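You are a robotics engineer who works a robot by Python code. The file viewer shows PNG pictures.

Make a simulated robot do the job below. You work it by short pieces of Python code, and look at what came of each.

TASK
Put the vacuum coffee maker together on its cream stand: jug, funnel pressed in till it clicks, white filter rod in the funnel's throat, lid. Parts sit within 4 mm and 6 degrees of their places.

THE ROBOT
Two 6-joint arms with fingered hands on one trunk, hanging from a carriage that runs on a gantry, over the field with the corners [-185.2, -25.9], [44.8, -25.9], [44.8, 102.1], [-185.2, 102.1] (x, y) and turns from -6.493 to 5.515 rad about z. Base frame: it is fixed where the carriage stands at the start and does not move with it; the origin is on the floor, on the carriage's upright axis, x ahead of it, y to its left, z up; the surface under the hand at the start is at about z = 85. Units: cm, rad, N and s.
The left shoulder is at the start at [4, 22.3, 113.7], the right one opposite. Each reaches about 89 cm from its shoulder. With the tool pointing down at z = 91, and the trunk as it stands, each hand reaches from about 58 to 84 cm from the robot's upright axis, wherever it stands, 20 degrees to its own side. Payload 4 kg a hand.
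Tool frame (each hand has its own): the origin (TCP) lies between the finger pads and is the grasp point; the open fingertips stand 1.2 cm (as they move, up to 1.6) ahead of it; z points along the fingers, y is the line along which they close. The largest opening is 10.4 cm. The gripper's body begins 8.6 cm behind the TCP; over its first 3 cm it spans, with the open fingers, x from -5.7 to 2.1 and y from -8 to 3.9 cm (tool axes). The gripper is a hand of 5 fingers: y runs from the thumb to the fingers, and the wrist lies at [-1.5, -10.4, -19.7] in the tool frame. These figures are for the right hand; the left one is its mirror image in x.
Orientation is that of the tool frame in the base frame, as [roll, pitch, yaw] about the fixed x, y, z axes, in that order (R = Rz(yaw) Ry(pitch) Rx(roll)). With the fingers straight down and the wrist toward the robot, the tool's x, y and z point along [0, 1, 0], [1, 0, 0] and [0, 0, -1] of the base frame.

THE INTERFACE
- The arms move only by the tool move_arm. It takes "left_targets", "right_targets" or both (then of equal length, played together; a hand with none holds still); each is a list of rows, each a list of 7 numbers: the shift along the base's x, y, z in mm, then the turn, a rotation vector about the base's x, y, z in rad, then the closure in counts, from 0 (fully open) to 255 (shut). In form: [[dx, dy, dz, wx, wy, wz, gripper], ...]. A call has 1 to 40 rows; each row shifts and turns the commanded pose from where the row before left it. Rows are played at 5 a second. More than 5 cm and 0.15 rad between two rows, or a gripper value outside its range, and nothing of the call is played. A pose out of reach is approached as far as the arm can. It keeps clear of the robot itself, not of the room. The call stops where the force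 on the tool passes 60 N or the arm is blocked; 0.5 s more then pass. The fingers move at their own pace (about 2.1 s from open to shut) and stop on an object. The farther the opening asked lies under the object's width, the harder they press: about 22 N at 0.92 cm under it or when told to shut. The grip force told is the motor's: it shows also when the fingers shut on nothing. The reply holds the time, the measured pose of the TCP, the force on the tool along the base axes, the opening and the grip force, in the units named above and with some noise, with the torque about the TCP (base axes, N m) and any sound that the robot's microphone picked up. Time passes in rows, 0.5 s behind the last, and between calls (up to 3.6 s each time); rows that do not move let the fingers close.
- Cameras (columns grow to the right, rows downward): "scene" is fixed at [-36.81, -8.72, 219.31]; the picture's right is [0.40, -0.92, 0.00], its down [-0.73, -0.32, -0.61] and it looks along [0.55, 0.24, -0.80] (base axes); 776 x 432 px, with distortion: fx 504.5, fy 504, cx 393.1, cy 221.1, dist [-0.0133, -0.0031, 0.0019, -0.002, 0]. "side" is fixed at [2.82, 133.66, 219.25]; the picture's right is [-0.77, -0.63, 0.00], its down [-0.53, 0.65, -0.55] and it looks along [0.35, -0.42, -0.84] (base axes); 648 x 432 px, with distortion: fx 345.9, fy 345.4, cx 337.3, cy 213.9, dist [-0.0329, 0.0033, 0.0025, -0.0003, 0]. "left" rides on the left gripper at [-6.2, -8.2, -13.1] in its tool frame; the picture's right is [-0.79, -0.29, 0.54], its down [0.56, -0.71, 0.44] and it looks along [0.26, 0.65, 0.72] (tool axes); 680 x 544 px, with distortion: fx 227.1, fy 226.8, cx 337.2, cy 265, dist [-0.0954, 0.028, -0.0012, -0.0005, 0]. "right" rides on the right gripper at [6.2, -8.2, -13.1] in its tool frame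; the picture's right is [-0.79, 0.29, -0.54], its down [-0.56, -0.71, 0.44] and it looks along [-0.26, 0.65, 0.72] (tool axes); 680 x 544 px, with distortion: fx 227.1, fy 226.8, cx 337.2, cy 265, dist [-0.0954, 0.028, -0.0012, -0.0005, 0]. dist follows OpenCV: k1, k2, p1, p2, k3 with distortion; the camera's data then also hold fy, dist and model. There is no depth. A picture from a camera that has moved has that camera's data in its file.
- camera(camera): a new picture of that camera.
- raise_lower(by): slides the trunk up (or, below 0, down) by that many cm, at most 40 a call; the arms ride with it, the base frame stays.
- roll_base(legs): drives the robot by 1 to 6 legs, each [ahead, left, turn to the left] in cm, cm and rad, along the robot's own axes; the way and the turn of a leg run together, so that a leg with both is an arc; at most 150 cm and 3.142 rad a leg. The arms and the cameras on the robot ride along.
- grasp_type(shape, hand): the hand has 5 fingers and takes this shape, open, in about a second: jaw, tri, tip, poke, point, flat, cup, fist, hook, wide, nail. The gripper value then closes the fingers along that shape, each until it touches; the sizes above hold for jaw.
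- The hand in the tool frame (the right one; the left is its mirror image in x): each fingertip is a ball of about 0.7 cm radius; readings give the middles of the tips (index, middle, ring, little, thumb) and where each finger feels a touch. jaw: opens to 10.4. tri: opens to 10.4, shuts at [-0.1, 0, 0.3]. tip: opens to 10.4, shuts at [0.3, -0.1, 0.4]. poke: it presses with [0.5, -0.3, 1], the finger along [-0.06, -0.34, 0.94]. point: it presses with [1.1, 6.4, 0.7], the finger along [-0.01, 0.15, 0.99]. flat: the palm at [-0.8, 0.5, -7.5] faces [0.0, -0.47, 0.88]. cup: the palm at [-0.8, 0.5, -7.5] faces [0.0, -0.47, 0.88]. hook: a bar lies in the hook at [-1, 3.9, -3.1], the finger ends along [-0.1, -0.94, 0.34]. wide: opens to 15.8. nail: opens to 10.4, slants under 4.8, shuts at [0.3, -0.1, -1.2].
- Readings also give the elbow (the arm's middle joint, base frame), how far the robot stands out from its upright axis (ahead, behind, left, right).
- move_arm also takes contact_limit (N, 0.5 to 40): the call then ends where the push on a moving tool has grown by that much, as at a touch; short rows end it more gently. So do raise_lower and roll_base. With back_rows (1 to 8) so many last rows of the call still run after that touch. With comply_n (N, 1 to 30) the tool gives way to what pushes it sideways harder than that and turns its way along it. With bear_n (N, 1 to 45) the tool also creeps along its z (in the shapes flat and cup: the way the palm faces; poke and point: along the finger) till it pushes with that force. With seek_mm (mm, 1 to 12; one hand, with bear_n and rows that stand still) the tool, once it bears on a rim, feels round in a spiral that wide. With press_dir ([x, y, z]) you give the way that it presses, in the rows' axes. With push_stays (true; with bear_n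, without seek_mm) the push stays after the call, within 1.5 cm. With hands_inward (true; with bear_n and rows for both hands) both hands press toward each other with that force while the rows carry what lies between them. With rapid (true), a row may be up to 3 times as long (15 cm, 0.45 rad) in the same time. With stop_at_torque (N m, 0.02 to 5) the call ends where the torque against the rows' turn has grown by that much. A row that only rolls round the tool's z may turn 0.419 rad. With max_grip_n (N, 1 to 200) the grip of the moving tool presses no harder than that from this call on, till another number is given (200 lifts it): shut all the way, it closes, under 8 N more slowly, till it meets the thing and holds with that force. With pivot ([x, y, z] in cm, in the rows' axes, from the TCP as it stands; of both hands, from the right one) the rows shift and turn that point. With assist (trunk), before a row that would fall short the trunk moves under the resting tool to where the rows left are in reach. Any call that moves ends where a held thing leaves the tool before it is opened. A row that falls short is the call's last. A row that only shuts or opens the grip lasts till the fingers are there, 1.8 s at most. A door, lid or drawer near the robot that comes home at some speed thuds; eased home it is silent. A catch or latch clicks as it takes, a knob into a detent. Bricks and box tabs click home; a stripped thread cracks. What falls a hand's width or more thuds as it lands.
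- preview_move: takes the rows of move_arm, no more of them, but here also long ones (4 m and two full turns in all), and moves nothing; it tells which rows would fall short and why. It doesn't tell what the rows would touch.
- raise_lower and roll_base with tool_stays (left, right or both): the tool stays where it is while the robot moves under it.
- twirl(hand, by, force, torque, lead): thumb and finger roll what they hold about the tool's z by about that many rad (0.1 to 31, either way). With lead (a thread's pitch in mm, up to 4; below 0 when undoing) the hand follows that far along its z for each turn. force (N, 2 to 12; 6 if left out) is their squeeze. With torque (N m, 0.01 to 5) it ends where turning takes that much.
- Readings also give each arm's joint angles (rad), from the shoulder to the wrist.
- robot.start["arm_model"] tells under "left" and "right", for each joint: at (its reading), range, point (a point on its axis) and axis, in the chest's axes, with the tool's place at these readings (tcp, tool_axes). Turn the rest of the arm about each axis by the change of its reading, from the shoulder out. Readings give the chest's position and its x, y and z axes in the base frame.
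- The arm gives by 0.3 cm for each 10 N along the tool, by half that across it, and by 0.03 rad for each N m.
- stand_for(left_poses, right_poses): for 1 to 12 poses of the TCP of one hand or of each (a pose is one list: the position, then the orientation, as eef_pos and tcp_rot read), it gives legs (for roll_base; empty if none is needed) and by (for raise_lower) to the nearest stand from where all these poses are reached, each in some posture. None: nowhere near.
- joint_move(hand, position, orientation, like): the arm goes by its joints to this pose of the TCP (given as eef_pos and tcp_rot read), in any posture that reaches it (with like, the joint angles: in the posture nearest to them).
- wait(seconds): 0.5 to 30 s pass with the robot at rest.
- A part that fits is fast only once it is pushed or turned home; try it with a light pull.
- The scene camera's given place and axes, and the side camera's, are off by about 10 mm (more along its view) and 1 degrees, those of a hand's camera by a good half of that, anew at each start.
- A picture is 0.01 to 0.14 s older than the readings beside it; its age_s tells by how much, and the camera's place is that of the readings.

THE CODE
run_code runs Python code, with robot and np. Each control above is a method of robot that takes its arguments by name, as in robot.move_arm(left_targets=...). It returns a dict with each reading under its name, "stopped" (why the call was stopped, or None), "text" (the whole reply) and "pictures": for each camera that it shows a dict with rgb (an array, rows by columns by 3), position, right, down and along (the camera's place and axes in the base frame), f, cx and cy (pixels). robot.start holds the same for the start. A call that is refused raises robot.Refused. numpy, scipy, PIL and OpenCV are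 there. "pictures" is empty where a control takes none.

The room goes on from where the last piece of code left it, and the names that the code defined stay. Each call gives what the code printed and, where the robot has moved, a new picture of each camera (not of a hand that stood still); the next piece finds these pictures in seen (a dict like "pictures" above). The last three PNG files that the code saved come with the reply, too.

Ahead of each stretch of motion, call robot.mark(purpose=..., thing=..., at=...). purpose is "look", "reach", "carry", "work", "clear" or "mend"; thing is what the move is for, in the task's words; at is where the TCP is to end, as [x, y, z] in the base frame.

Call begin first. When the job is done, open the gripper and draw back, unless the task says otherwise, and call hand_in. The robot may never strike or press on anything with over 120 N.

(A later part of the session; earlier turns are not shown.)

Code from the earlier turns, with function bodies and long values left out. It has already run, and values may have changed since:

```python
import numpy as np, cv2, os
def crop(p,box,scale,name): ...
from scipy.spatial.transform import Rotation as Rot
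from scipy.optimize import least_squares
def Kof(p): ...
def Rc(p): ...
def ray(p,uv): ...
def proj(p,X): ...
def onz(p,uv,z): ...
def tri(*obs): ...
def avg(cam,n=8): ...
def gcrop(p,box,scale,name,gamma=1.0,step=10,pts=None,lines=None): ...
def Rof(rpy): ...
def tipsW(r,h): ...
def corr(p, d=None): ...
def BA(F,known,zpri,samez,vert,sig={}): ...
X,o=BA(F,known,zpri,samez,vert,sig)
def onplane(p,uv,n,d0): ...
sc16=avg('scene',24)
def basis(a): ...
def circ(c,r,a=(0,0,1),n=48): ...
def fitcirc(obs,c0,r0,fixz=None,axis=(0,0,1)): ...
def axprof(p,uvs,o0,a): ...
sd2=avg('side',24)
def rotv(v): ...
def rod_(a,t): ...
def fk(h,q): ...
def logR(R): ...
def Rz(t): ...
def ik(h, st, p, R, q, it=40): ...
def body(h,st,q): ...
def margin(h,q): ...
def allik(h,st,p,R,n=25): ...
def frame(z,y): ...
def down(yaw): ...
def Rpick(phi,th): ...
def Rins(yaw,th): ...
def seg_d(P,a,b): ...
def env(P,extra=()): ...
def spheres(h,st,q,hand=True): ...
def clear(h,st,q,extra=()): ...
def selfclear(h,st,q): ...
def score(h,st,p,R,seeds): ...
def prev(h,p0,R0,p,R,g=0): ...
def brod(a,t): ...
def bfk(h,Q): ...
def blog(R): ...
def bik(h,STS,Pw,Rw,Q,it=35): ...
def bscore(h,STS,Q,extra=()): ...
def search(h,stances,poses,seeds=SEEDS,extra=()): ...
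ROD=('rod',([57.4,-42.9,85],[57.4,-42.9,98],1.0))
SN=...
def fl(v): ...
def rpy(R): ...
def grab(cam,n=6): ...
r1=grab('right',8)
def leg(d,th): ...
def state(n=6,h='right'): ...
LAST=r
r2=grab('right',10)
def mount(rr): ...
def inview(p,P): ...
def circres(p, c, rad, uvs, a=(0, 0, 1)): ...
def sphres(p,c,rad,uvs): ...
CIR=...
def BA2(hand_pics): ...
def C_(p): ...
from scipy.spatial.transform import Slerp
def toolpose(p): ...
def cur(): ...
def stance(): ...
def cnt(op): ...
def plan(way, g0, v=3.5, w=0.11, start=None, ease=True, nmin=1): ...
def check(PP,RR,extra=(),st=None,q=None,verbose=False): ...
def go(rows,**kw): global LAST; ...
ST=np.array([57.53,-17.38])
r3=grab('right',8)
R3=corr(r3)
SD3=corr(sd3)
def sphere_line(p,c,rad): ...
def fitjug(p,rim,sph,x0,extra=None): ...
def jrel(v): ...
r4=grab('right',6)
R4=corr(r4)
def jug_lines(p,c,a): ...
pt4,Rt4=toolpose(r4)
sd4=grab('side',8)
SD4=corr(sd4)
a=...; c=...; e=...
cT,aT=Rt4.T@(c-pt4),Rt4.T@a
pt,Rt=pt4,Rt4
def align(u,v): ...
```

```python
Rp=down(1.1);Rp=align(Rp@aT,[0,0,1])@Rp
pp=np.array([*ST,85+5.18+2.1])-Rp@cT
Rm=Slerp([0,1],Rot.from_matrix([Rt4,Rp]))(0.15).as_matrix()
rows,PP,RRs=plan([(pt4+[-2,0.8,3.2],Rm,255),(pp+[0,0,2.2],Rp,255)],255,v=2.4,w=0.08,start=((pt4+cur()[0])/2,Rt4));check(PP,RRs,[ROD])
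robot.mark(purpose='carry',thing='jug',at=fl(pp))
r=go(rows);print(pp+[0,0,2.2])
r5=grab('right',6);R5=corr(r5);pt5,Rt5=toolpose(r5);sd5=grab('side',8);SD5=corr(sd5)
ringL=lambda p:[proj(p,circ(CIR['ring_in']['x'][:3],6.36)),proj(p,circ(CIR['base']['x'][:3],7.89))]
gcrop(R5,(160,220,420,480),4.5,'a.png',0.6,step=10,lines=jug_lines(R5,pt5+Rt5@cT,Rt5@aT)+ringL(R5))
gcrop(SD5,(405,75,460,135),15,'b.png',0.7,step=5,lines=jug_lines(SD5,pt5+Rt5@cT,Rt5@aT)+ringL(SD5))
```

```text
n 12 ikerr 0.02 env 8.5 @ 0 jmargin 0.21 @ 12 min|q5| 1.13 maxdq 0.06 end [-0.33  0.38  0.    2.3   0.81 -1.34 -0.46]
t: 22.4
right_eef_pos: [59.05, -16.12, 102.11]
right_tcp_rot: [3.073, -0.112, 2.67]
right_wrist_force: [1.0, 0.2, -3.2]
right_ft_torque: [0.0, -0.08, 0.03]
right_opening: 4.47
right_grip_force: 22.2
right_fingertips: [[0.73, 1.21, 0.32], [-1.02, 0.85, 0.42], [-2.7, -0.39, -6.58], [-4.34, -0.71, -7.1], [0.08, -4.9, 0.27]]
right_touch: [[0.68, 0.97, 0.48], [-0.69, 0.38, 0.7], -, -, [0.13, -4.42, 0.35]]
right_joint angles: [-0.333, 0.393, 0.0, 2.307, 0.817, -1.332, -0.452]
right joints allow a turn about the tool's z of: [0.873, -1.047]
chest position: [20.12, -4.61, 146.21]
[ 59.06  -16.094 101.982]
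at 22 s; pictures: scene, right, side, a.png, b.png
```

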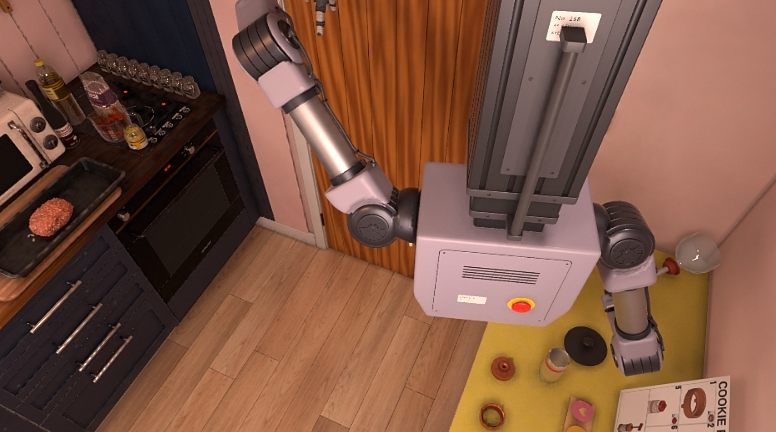

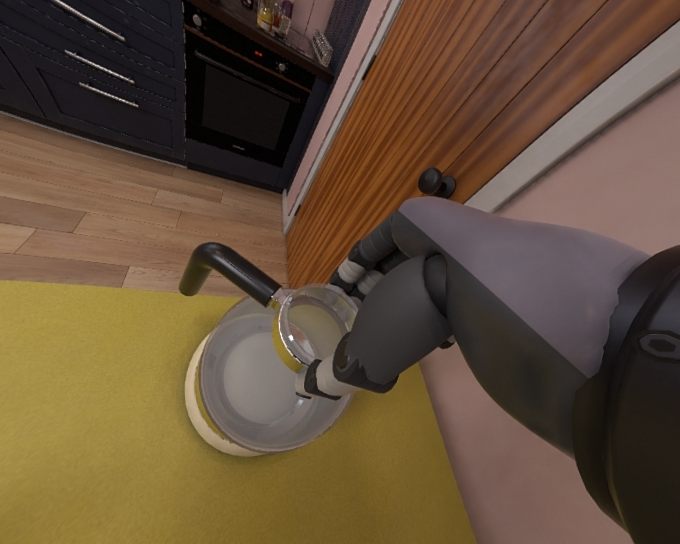

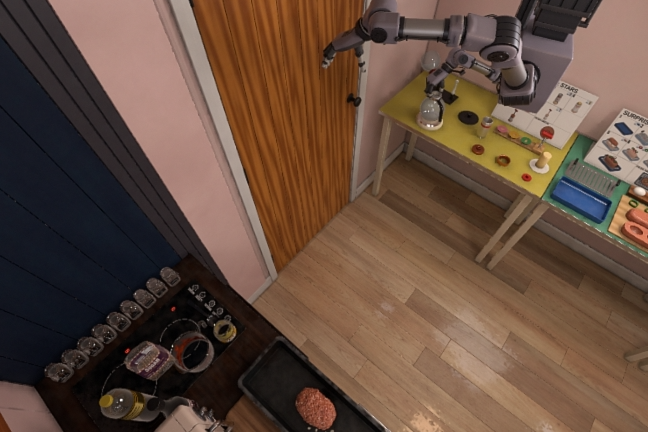

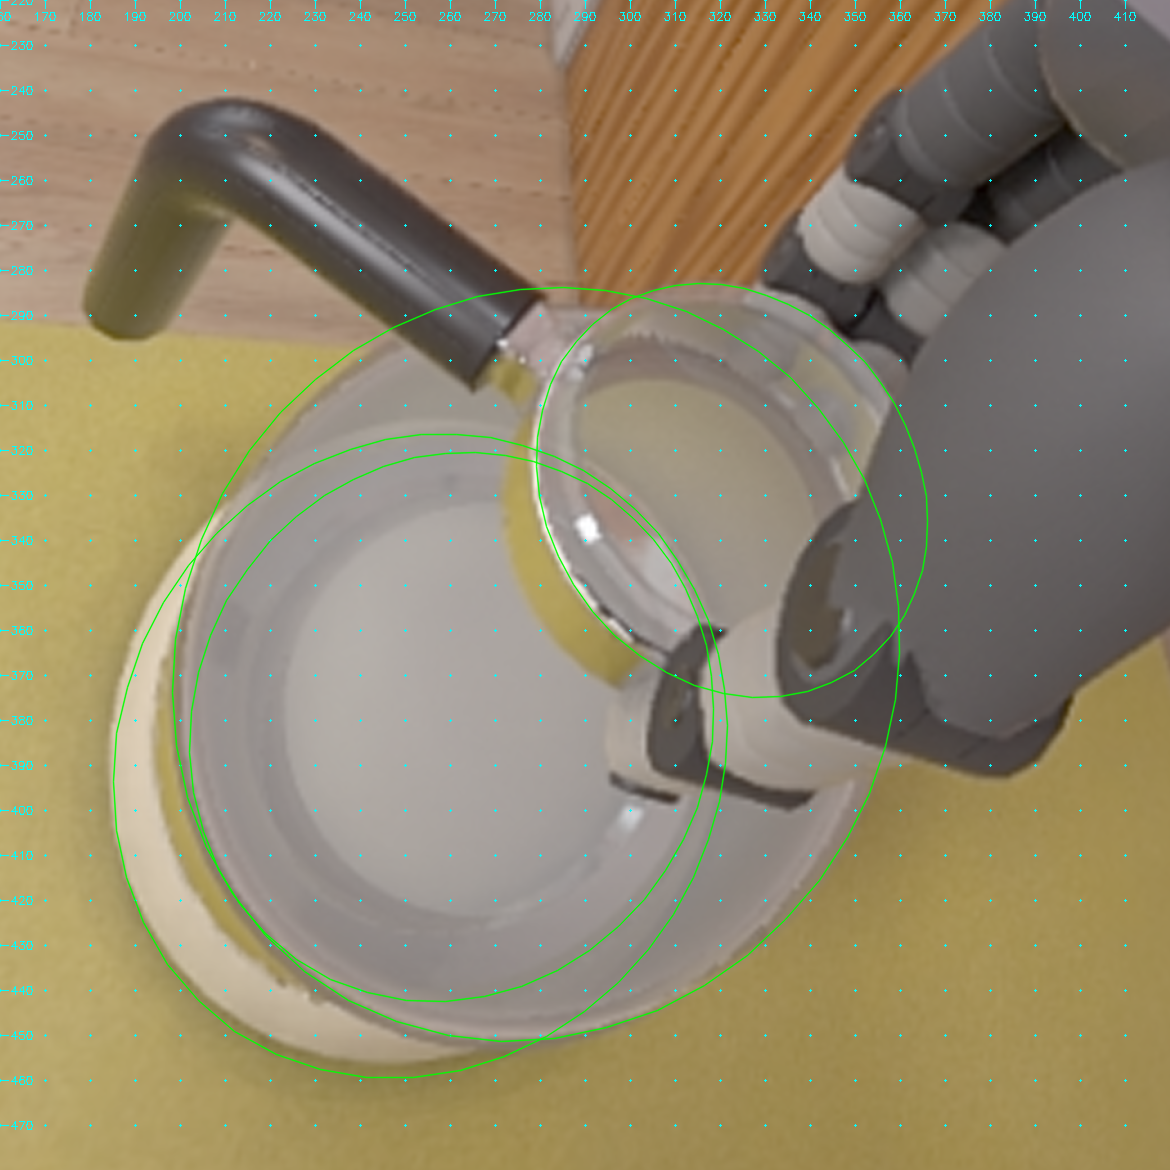

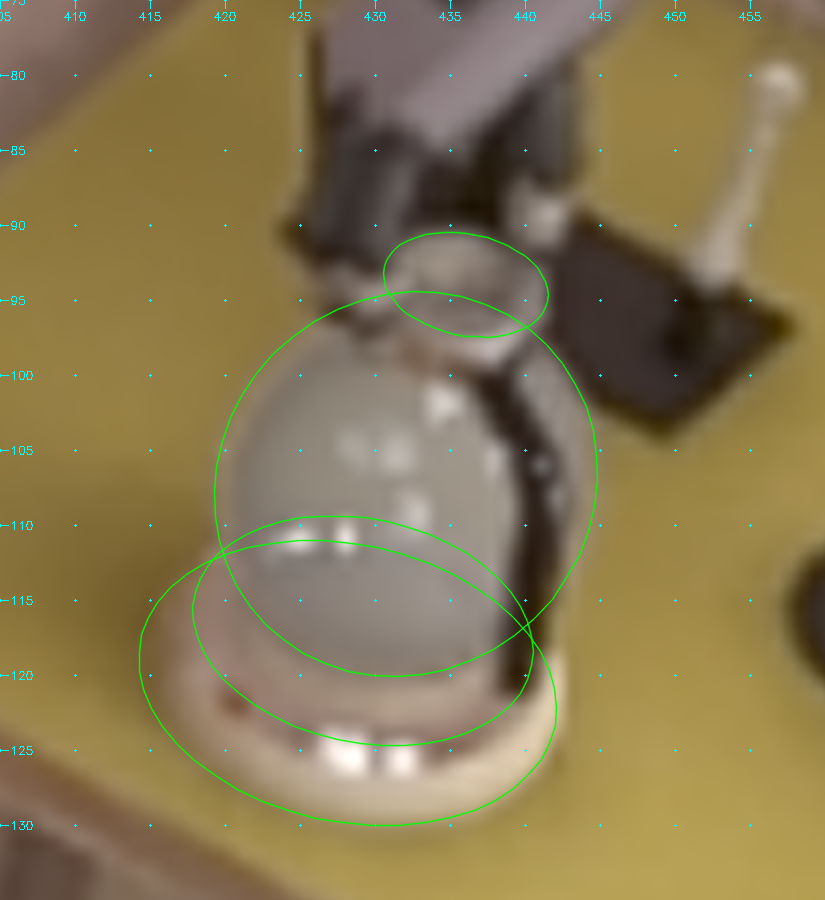

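```python
rows=[[0,0,-6,0,0,0,255]]*2+[[0,0,-3,0,0,0,255]]*5
r=go(rows,contact_limit=3.5)
r6=grab('right',6);R6=corr(r6);pt6,Rt6=toolpose(r6);sd6=grab('side',8);SD6=corr(sd6)
print(pt6+Rt6@cT,Rt6@aT)
gcrop(R6,(160,220,420,480),4.5,'a.png',0.6,step=10,lines=jug_lines(R6,pt6+Rt6@cT,Rt6@aT)+ringL(R6))
gcrop(SD6,(405,75,460,135),15,'b.png',0.7,step=5)
```

```text
t: 24.2
right_eef_pos: [58.96, -16.0, 100.46]
right_tcp_rot: [3.073, -0.115, 2.671]
right_wrist_force: [-0.2, 0.7, -1.7]
right_ft_torque: [0.04, -0.06, -0.03]
right_opening: 4.5
right_grip_force: 21.4
right_fingertips: [[0.66, 1.16, 0.47], [-1.02, 0.85, 0.42], [-2.7, -0.39, -6.58], [-4.34, -0.71, -7.1], [-0.14, -4.89, 0.33]]
right_touch: [[0.76, 0.78, 0.41], [-0.76, 0.43, 0.63], -, -, [0.01, -4.45, 0.42]]
right_joint angles: [-0.337, 0.36, 0.0, 2.262, 0.805, -1.314, -0.501]
right joints allow a turn about the tool's z of: [0.873, -1.047]
chest position: [20.12, -4.61, 146.2]
stopped in row 6 (right hand): the force on the tool changed by as much as was asked; the commanded pose now lies on the row's line, as far along as the tool got
[ 57.44  -17.445  92.873] [ 0.002 -0.004  1.   ]
at 24 s; pictures: scene, right, side, a.png, b.png
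```

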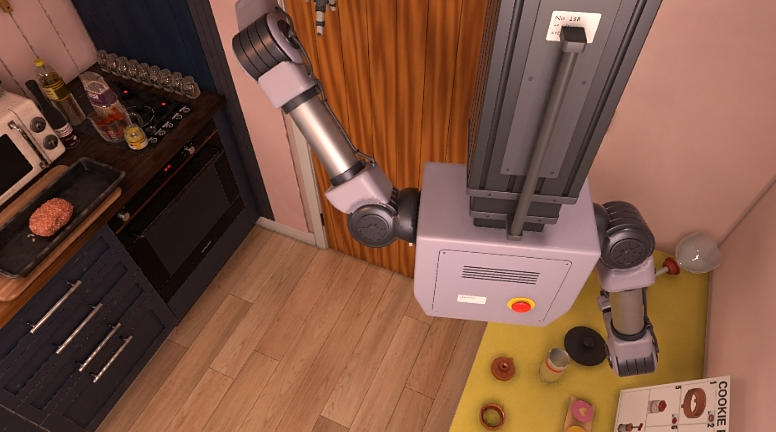

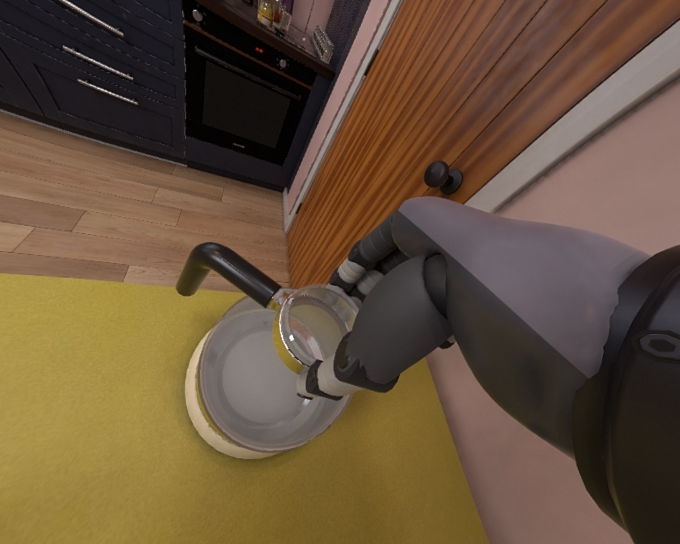

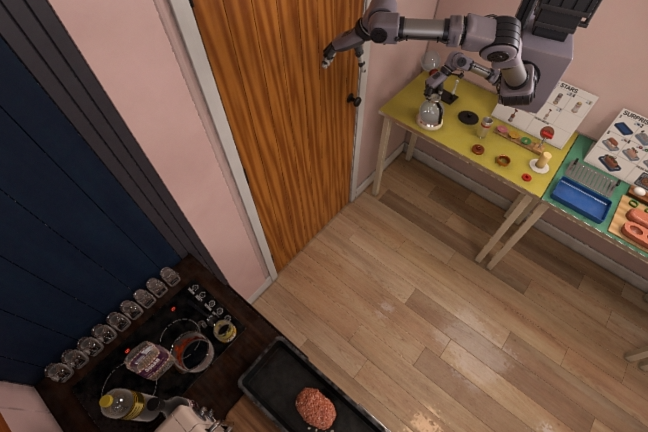

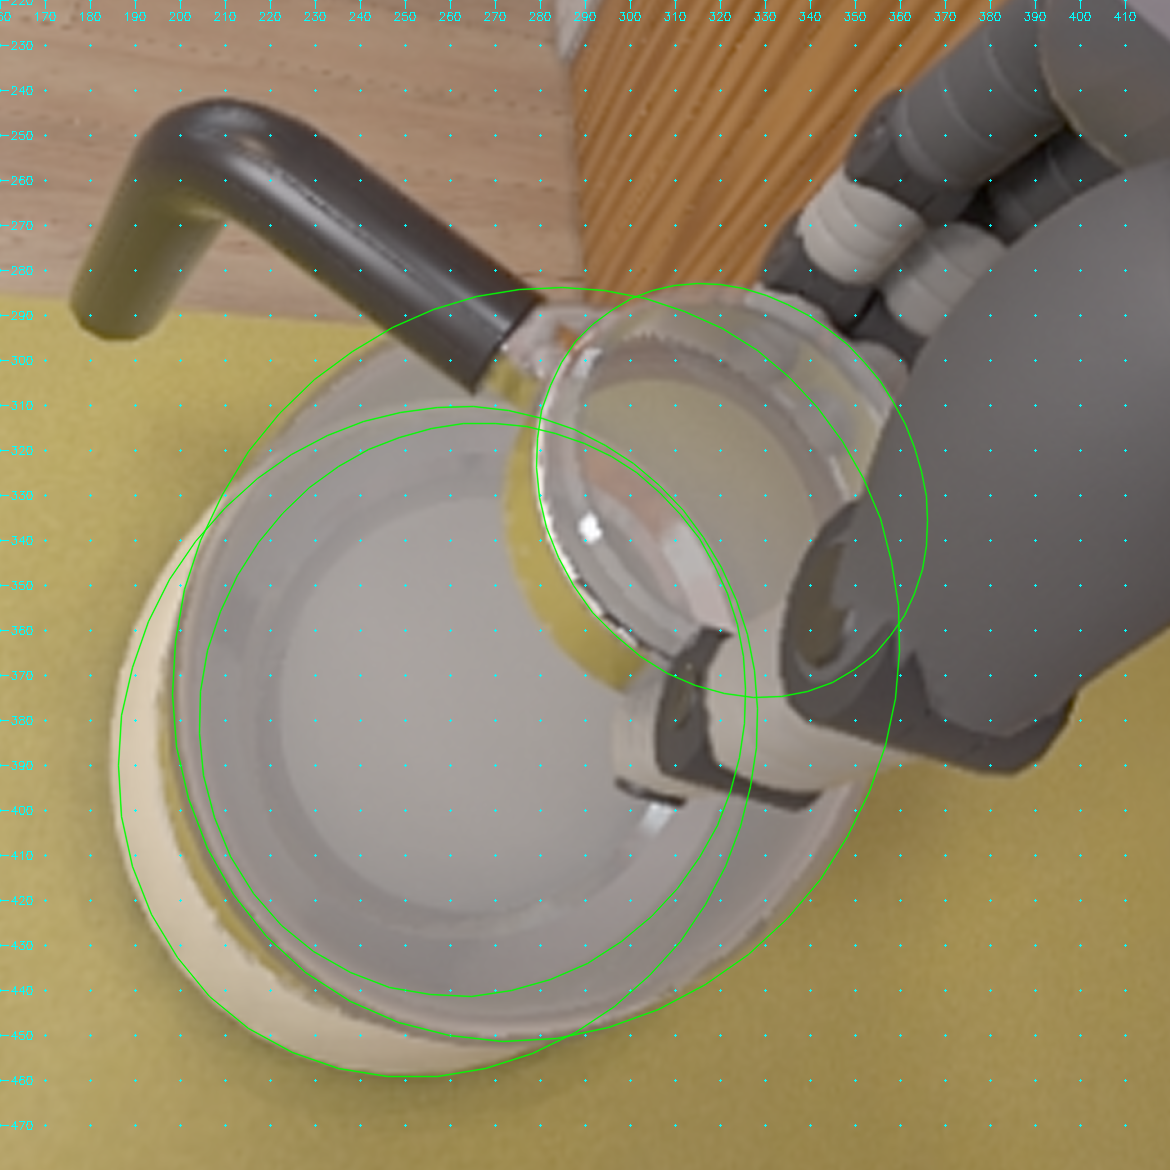

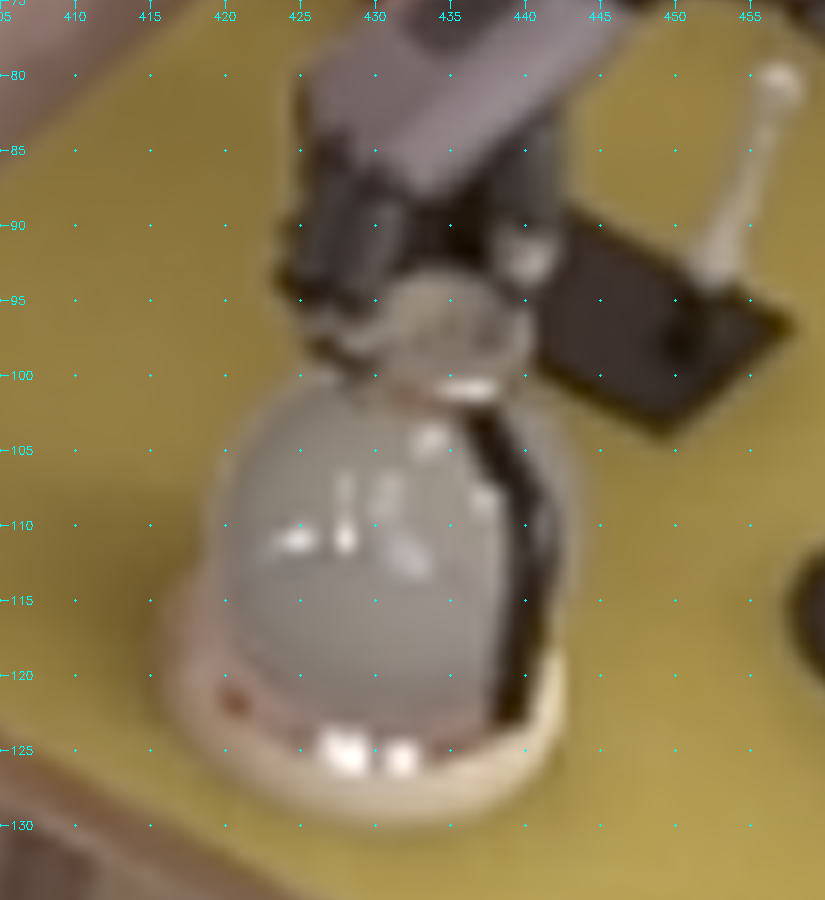

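```python
rows=[[-1.0,0.5,-1,0,0,0,255]]*2+[[0,0,-1.5,0,0,0,255]]*6
r=go(rows,contact_limit=6)
r6=grab('right',6);R6=corr(r6);pt6,Rt6=toolpose(r6)
print(pt6+Rt6@cT,Rt6@aT)
gcrop(R6,(160,220,420,480),4.5,'a.png',0.6,step=10,lines=jug_lines(R6,pt6+Rt6@cT,Rt6@aT)+ringL(R6)[1:])
```

```text
t: 25.4
right_eef_pos: [58.97, -16.1, 100.36]
right_tcp_rot: [3.073, -0.114, 2.669]
right_wrist_force: [0.2, -0.7, -0.3]
right_ft_torque: [0.02, -0.05, 0.01]
right_opening: 4.5
right_grip_force: 21.7
right_fingertips: [[0.66, 1.16, 0.47], [-0.99, 0.75, 0.38], [-2.7, -0.39, -6.58], [-4.34, -0.71, -7.1], [-0.14, -4.89, 0.33]]
right_touch: [[0.73, 0.82, 0.33], [-0.7, 0.39, 0.69], -, -, [0.09, -4.45, 0.35]]
right_joint angles: [-0.337, 0.354, 0.0, 2.264, 0.801, -1.318, -0.503]
right joints allow a turn about the tool's z of: [0.873, -1.047]
chest position: [20.13, -4.62, 146.21]
stopped in row 4 (right hand): the force on the tool changed by as much as was asked; the commanded pose now lies on the row's line, as far along as the tool got
[ 57.401 -17.27   92.887] [-0.    -0.004  1.   ]
at 25 s; pictures: scene, side, a.png
```

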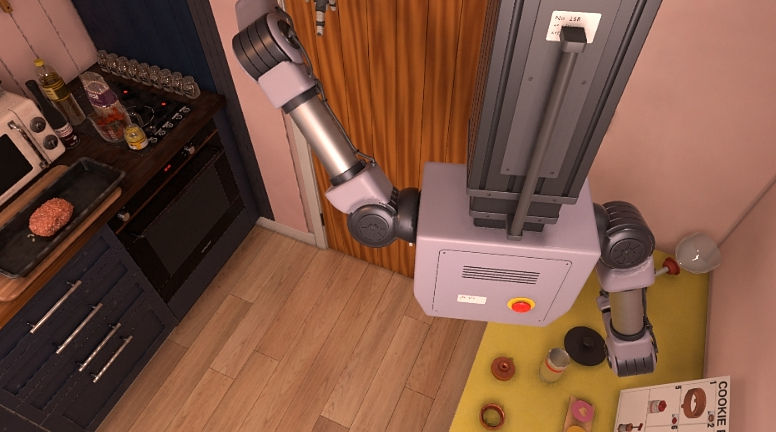

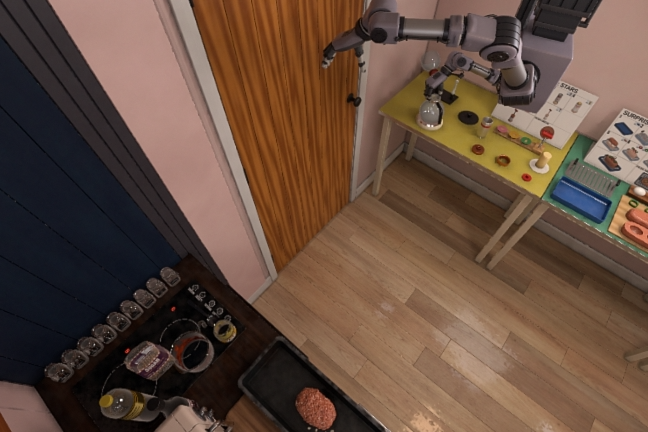

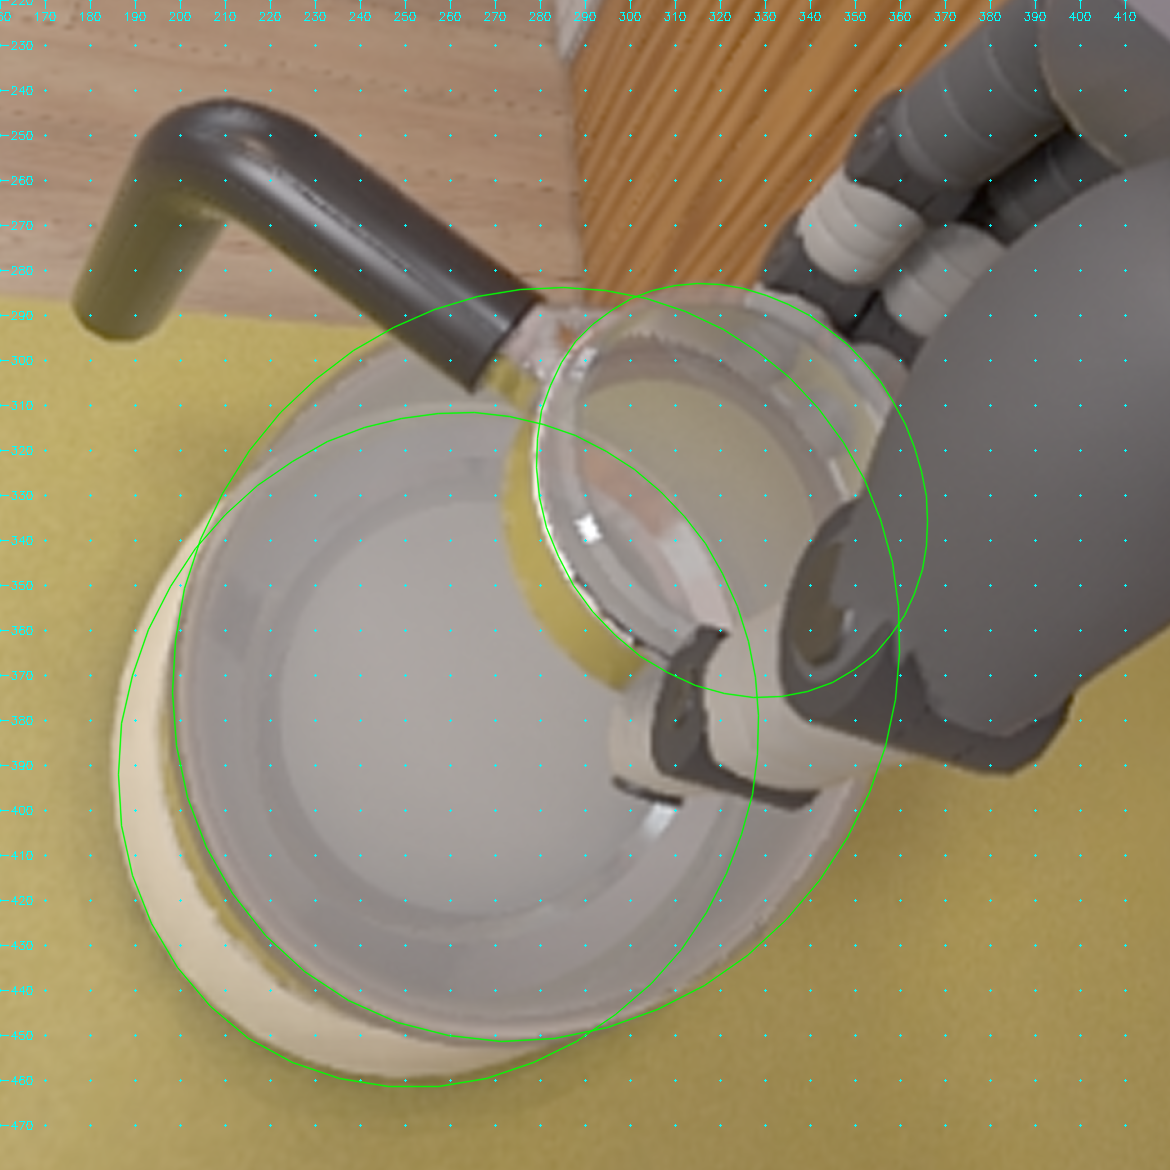

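```python
R2=C_(r2);SC=C_(sc16);SD=C_(sd2);R1=C_(r1)
def line_r(p,uv,o0,a):
    o,d=ray(p,uv);n=np.cross(a,d);return (o-o0)@n/np.linalg.norm(n)
def unitdir(az,el): return np.array([np.cos(el)*np.cos(az),np.cos(el)*np.sin(az),np.sin(el)])
rimobs=[(R2,[(410,470),(413,453),(435,450.5),(450,473),(459,505),(459.7,525),(455.5,543),(414,510),(425,535)]),(SC,[(700,231.7),(705,233.7),(714,241),(720,252),(721.3,259),(712,266),(704,260),(696,250.5),(692.5,240)])]
flobs=[(R2,[(364,469.5),(370,473),(374,485),(375.5,500),(374.5,513),(371,521),(367,522.5)]),(SC,[(668.5,256.6),(673,258),(677.5,263.5),(679.7,269.5),(677.5,274.3)])]
stemobs=[(R2,[(310,489.7),(310,506),(350,487.5),(350,503),(330,488.5),(330,504.6)]),(SC,[(664.5,266.2),(667,271.3),(646,276.3),(648,281.3)])]
def res(x):
    o0=x[:3];a=unitdir(x[3],x[4]);r=[]
    for p,u in rimobs: r+=list(circres(p,o0+x[5]*a,x[6],u,a))
    for p,u in flobs: r+=list(circres(p,o0,x[7],u,a))
    for p,u in stemobs:
        for uv in u: r.append((abs(line_r(p,uv,o0,a))-x[8])*(6 if p is R2 else 3))
    r.append(line_r(SD,(433.8,74.5),o0,a)*1.5);r.append(line_r(SD,(435.7,82),o0,a)*1.5);r.append(line_r(SD,(430.6,60.5),o0,a)*1.5)
    r.append(line_r(R1,(362,292.3),o0,a)*4)
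    return np.array(r)
o=least_squares(res,[77,-54,89.3,-0.77,0.25,12.5,5.7,2.9,0.8],loss='soft_l1');print(o.x,np.sqrt(np.mean(o.fun**2)))
FO=o.x[:3].copy();fa=unitdir(*o.x[3:5]);RIMS,RIMR=o.x[5:7];print(FO,fa)
f=lambda L:[(float(a),float(b)) for a,b in L]
print('upper',f(axprof(R2,[(348.5,482),(352,477),(357.5,475.3),(363,469.5),(374,481.7),(377,479),(379.3,471),(381.5,462),(385,455),(392,449.5),(402,445.3),(412,444.5),(425,445.7)],FO,fa)))
print('lower',f(axprof(R2,[(350,510),(354,515),(361,517),(367,522.5),(376.5,505.3),(380,508),(385,518),(390,527),(397,536),(405,543)],FO,fa)))
print('scene',f(axprof(SC,[(676,258),(674.7,251),(677,244.5),(683,238),(690,234.5),(681,267.2),(688,270.5),(697,273.2),(705,272.5),(713,269),(636.3,284.5)],FO,fa)))
print(axprof(R1,[(343.3,296)],FO,fa))
for s_,r_ in [(-0.45,2.85),(-1.9,2.3),(-2.7,1.7)]: pass
gcrop(R2,(335,435,470,544),9,'b.png',0.6,step=10,lines=[proj(R2,circ(FO+s_*fa,r_,fa)) for s_,r_ in [(0,o.x[7]),(RIMS,RIMR),(-0.4,2.85),(-1.9,2.25),(-2.6,1.7)]])
gcrop(SC,(625,222,730,297),11,'a.png',0.8,step=5,lines=[proj(SC,circ(FO+s_*fa,r_,fa)) for s_,r_ in [(0,o.x[7]),(RIMS,RIMR),(-2.6,1.7)]]+[proj(SC,[FO-14*fa,FO+13*fa])])
```

```text
[ 76.864 -54.003  88.987  -0.788   0.211  12.112   5.904   2.957   0.839] 0.8841369586481623
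[ 76.864 -54.003  88.987] [ 0.689 -0.693  0.21 ]
upper [(-2.8, 1.47), (-2.2, 2.05), (-1.3, 2.23), (-0.3, 2.92), (1.5, 1.36), (2.1, 1.66), (2.7, 2.65), (3.2, 3.82), (4.0, 4.76), (5.4, 5.51), (7.5, 6.1), (9.7, 6.19), (12.5, 5.96)]
lower [(-2.9, 1.56), (-2.3, 2.08), (-1.2, 2.34), (-0.4, 2.91), (1.5, 1.31), (2.0, 1.62), (2.6, 2.66), (3.1, 3.55), (4.0, 4.4), (5.0, 5.06)]
scene [(2.3, 1.66), (3.1, 3.72), (4.9, 5.2), (7.7, 6.2), (10.2, 6.26), (2.0, 1.44), (3.3, 3.2), (5.3, 5.05), (7.5, 5.87), (10.3, 5.96), (-13.1, 0.4)]
[(np.float64(-13.3), np.float64(0.46))]
at 25 s; pictures: b.png, a.png
```

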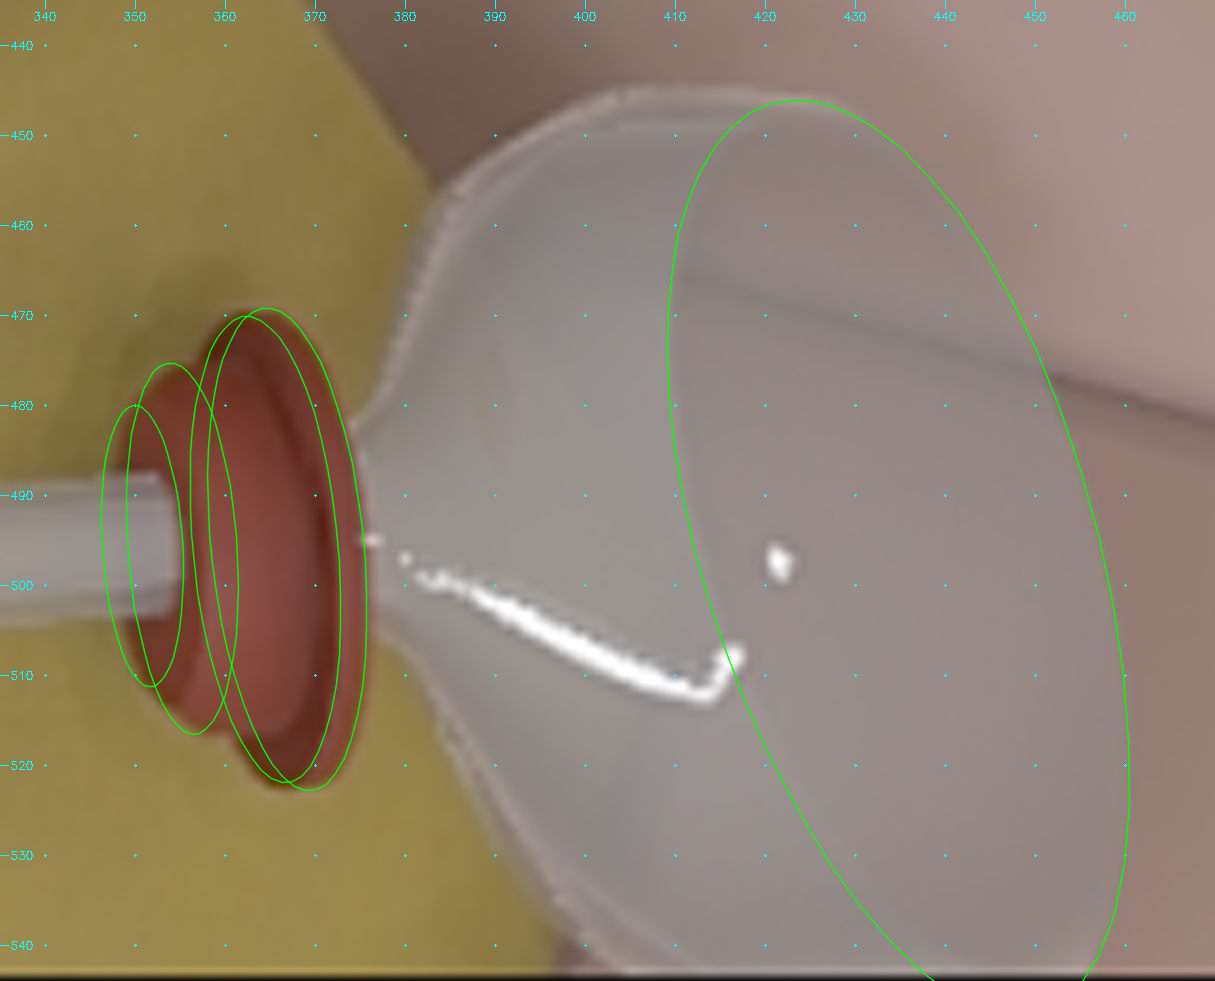

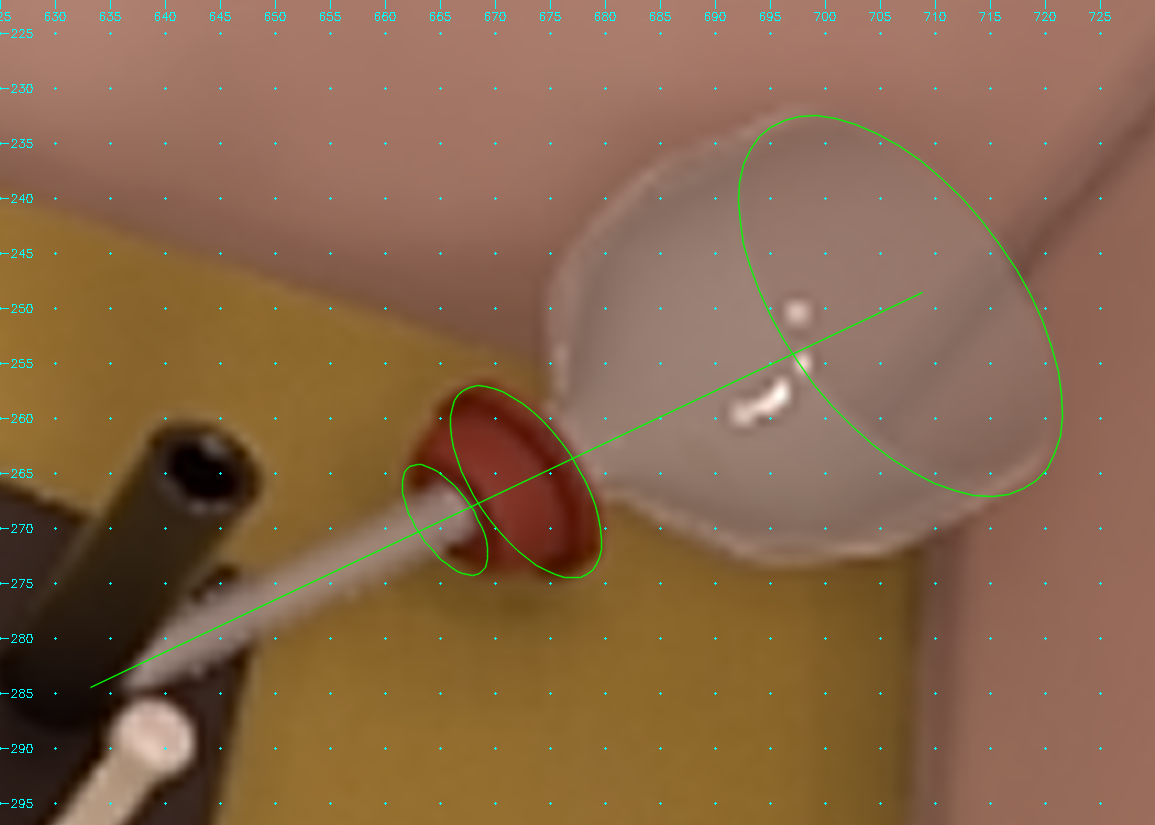

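```python
p0,R0=cur()
pe=p0+R0@[0,-1.0,0]+[1.5,-2.5,10]
robot.mark(purpose='clear',thing='jug',at=fl(pe))
r=go([[0,0,0,0,0,0,0]])
p0,R0=cur()
rows,PP,RRs=plan([(p0+R0@[0,-0.8,0]+[0,0,3.5],R0,0),(pe,down(0.85),0)],0,v=3,w=0.1);check(PP,RRs,[ROD])
if r['right_opening']>9.5: r=go(rows)
r7=grab('right',8);R7=corr(r7);sd7=grab('side',12);SD7=corr(sd7)
cj=np.array([*ST,92.6])
gcrop(R7,(130,270,380,520),4.5,'a.png',0.6,step=10,lines=jug_lines(R7,cj,np.array([0,0,1.]))+ringL(R7)[1:])
gcrop(SD7,(405,80,460,135),16,'b.png',0.7,step=5)
```

```text
t: 27.2
right_eef_pos: [58.9, -15.99, 100.34]
right_tcp_rot: [3.073, -0.117, 2.671]
right_wrist_force: [0.4, -0.7, 0.2]
right_mean force: [0.08, -0.4, -0.01]
right_ft_torque: [-0.01, 0.05, 0.0]
right_opening: 10.33
right_grip_force: 0.2
right_fingertips: [[1.09, 5.7, 0.32], [-1.0, 6.01, 0.4], [-2.62, -0.6, -5.44], [-4.17, -0.96, -6.23], [0.06, -6.06, 0.08]]
right_joint angles: [-0.34, 0.354, 0.0, 2.265, 0.801, -1.318, -0.501]
right joints allow a turn about the tool's z of: [0.873, -1.047]
chest position: [20.13, -4.62, 146.21]
n 5 ikerr 1.84 env 9.6 @ 5 jmargin 0.0 @ 4 min|q5| 1.32 maxdq 0.12 end [-0.34  0.51  0.    2.51  0.6  -1.45 -0.05]
t: 28.5
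right_eef_pos: [59.17, -18.55, 108.22]
right_tcp_rot: [3.124, -0.041, 2.508]
right_wrist_force: [-0.9, -0.7, -0.5]
right_ft_torque: [0.0, -0.02, 0.03]
right_opening: 9.84
right_grip_force: 0.0
right_fingertips: [[1.09, 5.7, 0.32], [-1.0, 6.01, 0.4], [-2.62, -0.6, -5.44], [-4.17, -0.96, -6.23], [-0.02, -5.97, 0.29]]
right_joint angles: [-0.365, 0.506, 0.0, 2.51, 0.674, -1.388, -0.143]
right hand out of reach, approached as far as the arm can: row 4 (row 4: joint 3 at its end (1 is at the shoulder); short by 0.9 cm and 0.035 rad)
right joints allow a turn about the tool's z of: [0.0, -1.222]
chest position: [20.13, -4.62, 146.21]
at 28 s; pictures: scene, right, side, a.png, b.png
```

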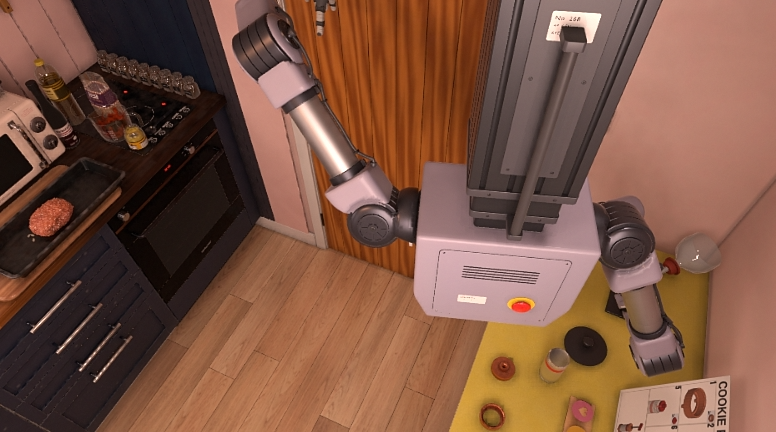

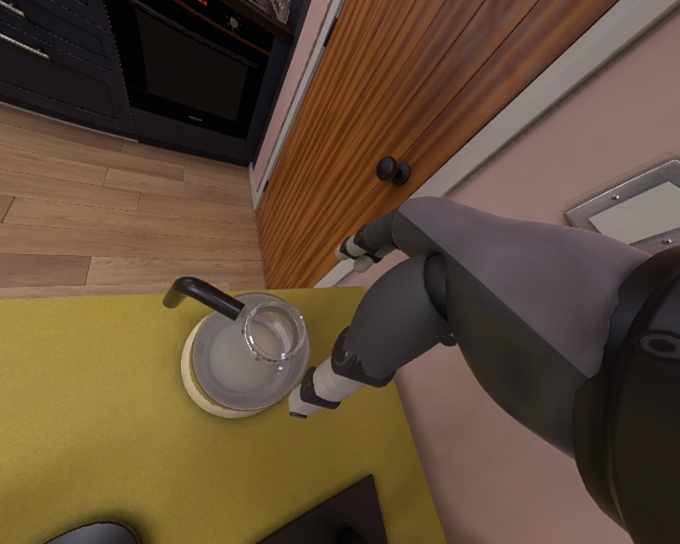

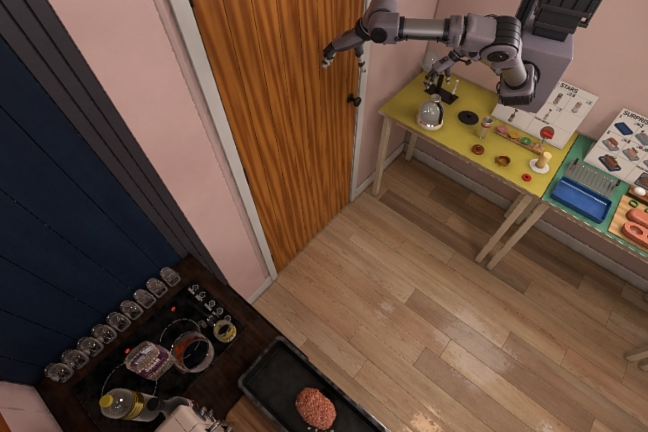

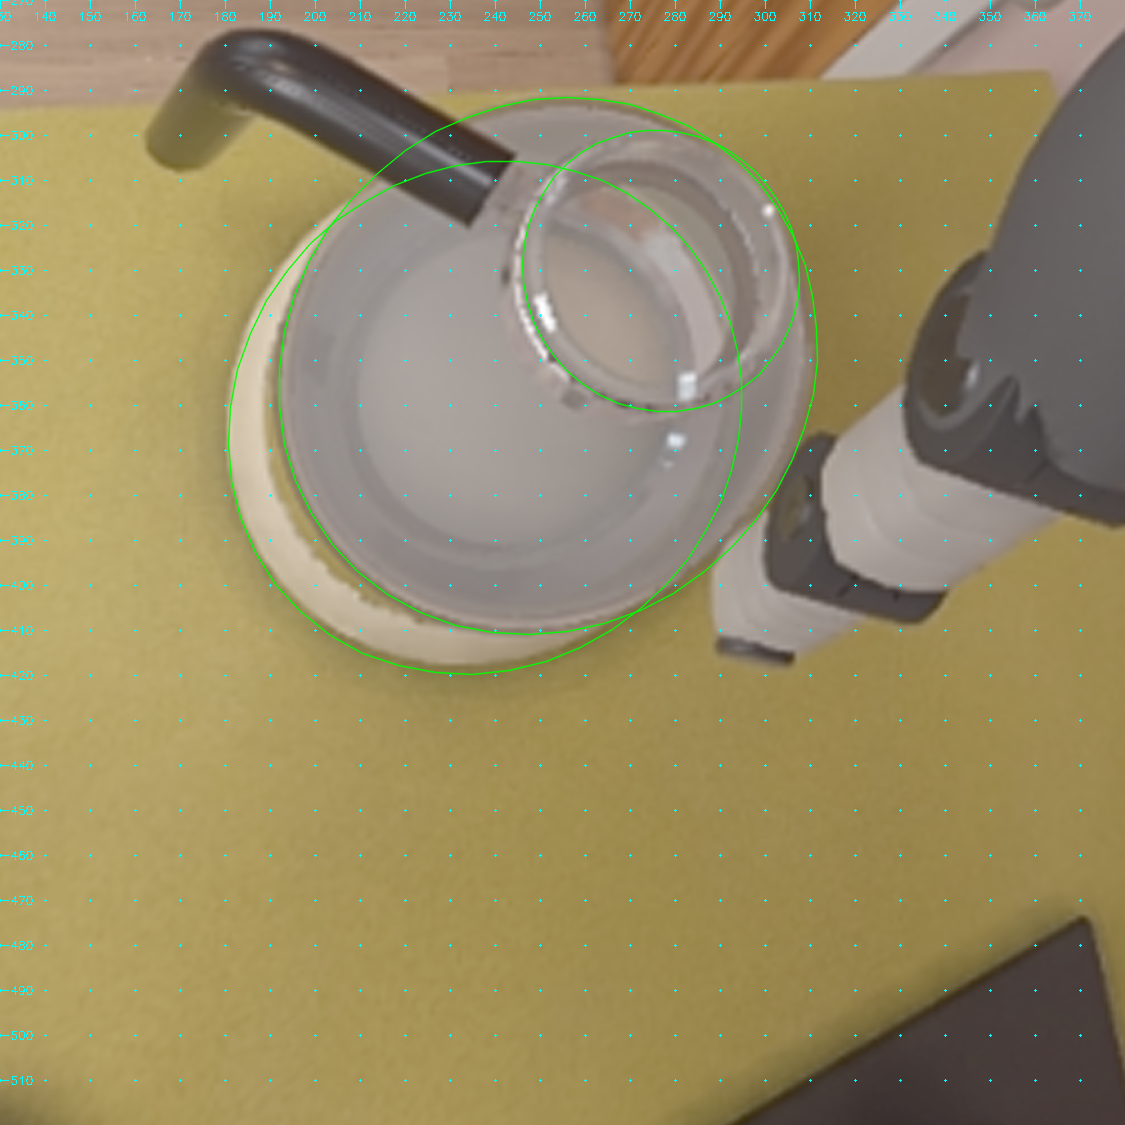

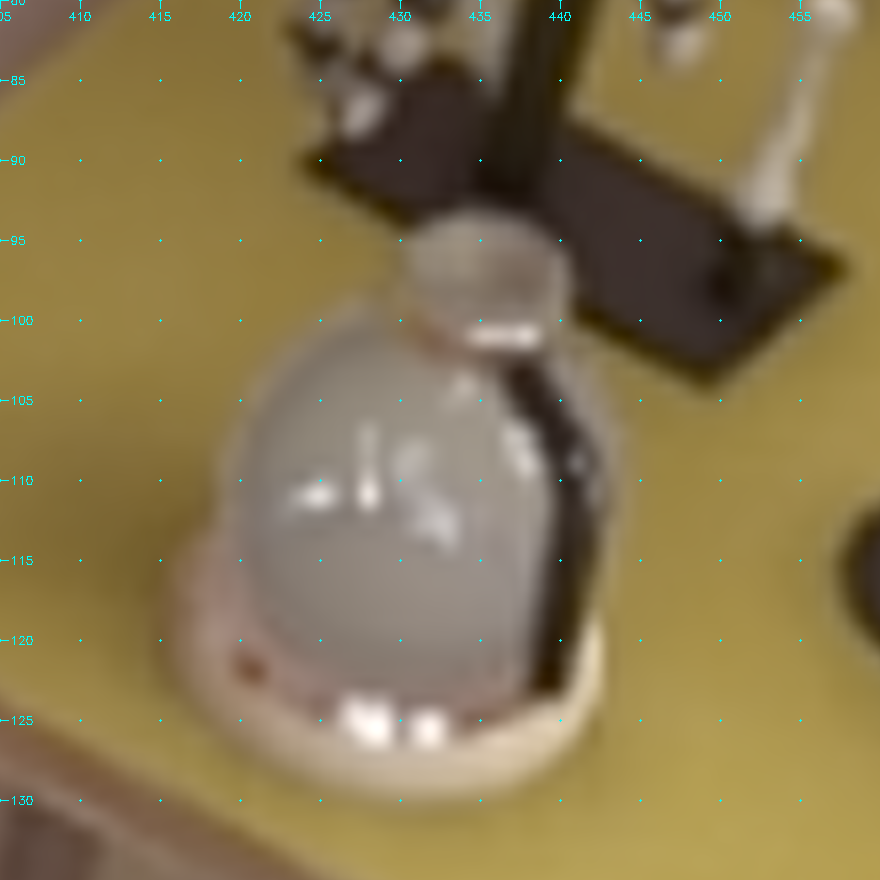

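```python
c,a,e=fitjug(R7,[(243.7,328),(247,313),(258,303),(274,299),(291,303),(303,315),(306.5,332),(301,349),(290,359),(275,361.5),(258,355),(247,343)],[(191.5,355),(197,329),(213,308.5),(235,295),(258,291.3),(280,296),(311,350),(303,379),(285,398.5),(247,410.5),(220,404),(200,385)],[57.5,-17.4,92.6,0,0])
print(c,a,e,c+8.86*a)
print(fitcirc([(R7,[(181,367),(184,345),(195,326),(186,390),(200,408),(230,418),(255,415)])],[57.5,-17.4,85.43],7.89,fixz=85.43))
print(proj(R7,[X['plate_far_left'],X['corner']]))
print(robot.preview_move(right_targets=[[0,0,0,0,0,0,0]])['text']);print(tipsW(LAST,'right').round(1))
fh=np.cross([0,0,1],fa);fh/=np.linalg.norm(fh);fu=np.cross(fa,fh)
def pickpose(phi,th,s=1.35,yo=0.6,e=-0.25):
    Q=rod_(fa,phi);ey=Q@-fh;ee=Q@-fu
    return FO+s*fa+yo*ey+e*ee,Rpick(phi,th),ee
st=stance();q=np.array(LAST['right_joint angles'])
for phi in (0.3,0.4,0.5):
    pk,Rk,ee=pickpose(phi,0.23)
    for d in (0,8):
        qq,e=ik('right',st,pk-d*ee,Rk,SN[1],80);b=body('right',st,qq);print(phi,d,qq.round(2),round(e,2),[v.round(1) for v in bscore('right',np.array([st]),qq[None],[ROD])],b[2][5].round(1))
```

```text
[ 57.503 -17.363  92.752] [-0.019 -0.001  1.   ] 0.4431755930482698 [ 57.335 -17.37  101.611]
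(array([ 57.66, -17.14,  85.43,   8.04]), np.float64(0.36))
[[372.097 473.8  ]
 [363.194 286.261]]
every row is in reach
right fingertips at the last pose, as now bent (base frame): [[61.8, -13.2, 108.2], [63.6, -14.3, 108.0], [61.0, -20.7, 113.7], [62.2, -21.9, 114.3], [55.7, -23.2, 108.0]]
[[ 61.7 -13.3 108. ]
 [ 63.5 -14.3 107.9]
 [ 61.  -20.8 113.5]
 [ 62.1 -22.  114.3]
 [ 55.6 -23.4 107.8]]
0.3 0 [ 0.57  0.58  0.    0.48  0.21 -1.37  2.14] 0.0 [array([3.]), array([3.]), array([0.4])] [ 79.2 -51.3 111.2]
0.3 8 [ 0.21  0.75  0.    1.17  0.48 -1.73  2.31] 0.0 [array([5.8]), array([5.8]), array([0.3])] [ 76.4 -51.8 118.7]
0.4 0 [ 0.45  0.62  0.    0.66  0.36 -1.38  2.13] 0.0 [array([4.]), array([4.]), array([0.6])] [ 77.6 -52.8 111.5]
0.4 8 [ 0.1   0.83  0.    1.24  0.65 -1.62  2.34] 0.01 [array([4.9]), array([4.9]), array([0.4])] [ 74.3 -53.9 118.7]
0.5 0 [ 0.36  0.66  0.    0.76  0.5  -1.35  2.11] 0.02 [array([5.1]), array([5.1]), array([0.7])] [ 76.  -54.4 111.5]
0.5 8 [-0.01  0.91  0.    1.28  0.81 -1.49  2.34] 0.0 [array([3.8]), array([3.8]), array([0.5])] [ 72.3 -56.  118.4]
at 28 s; pictures: scene, side
```

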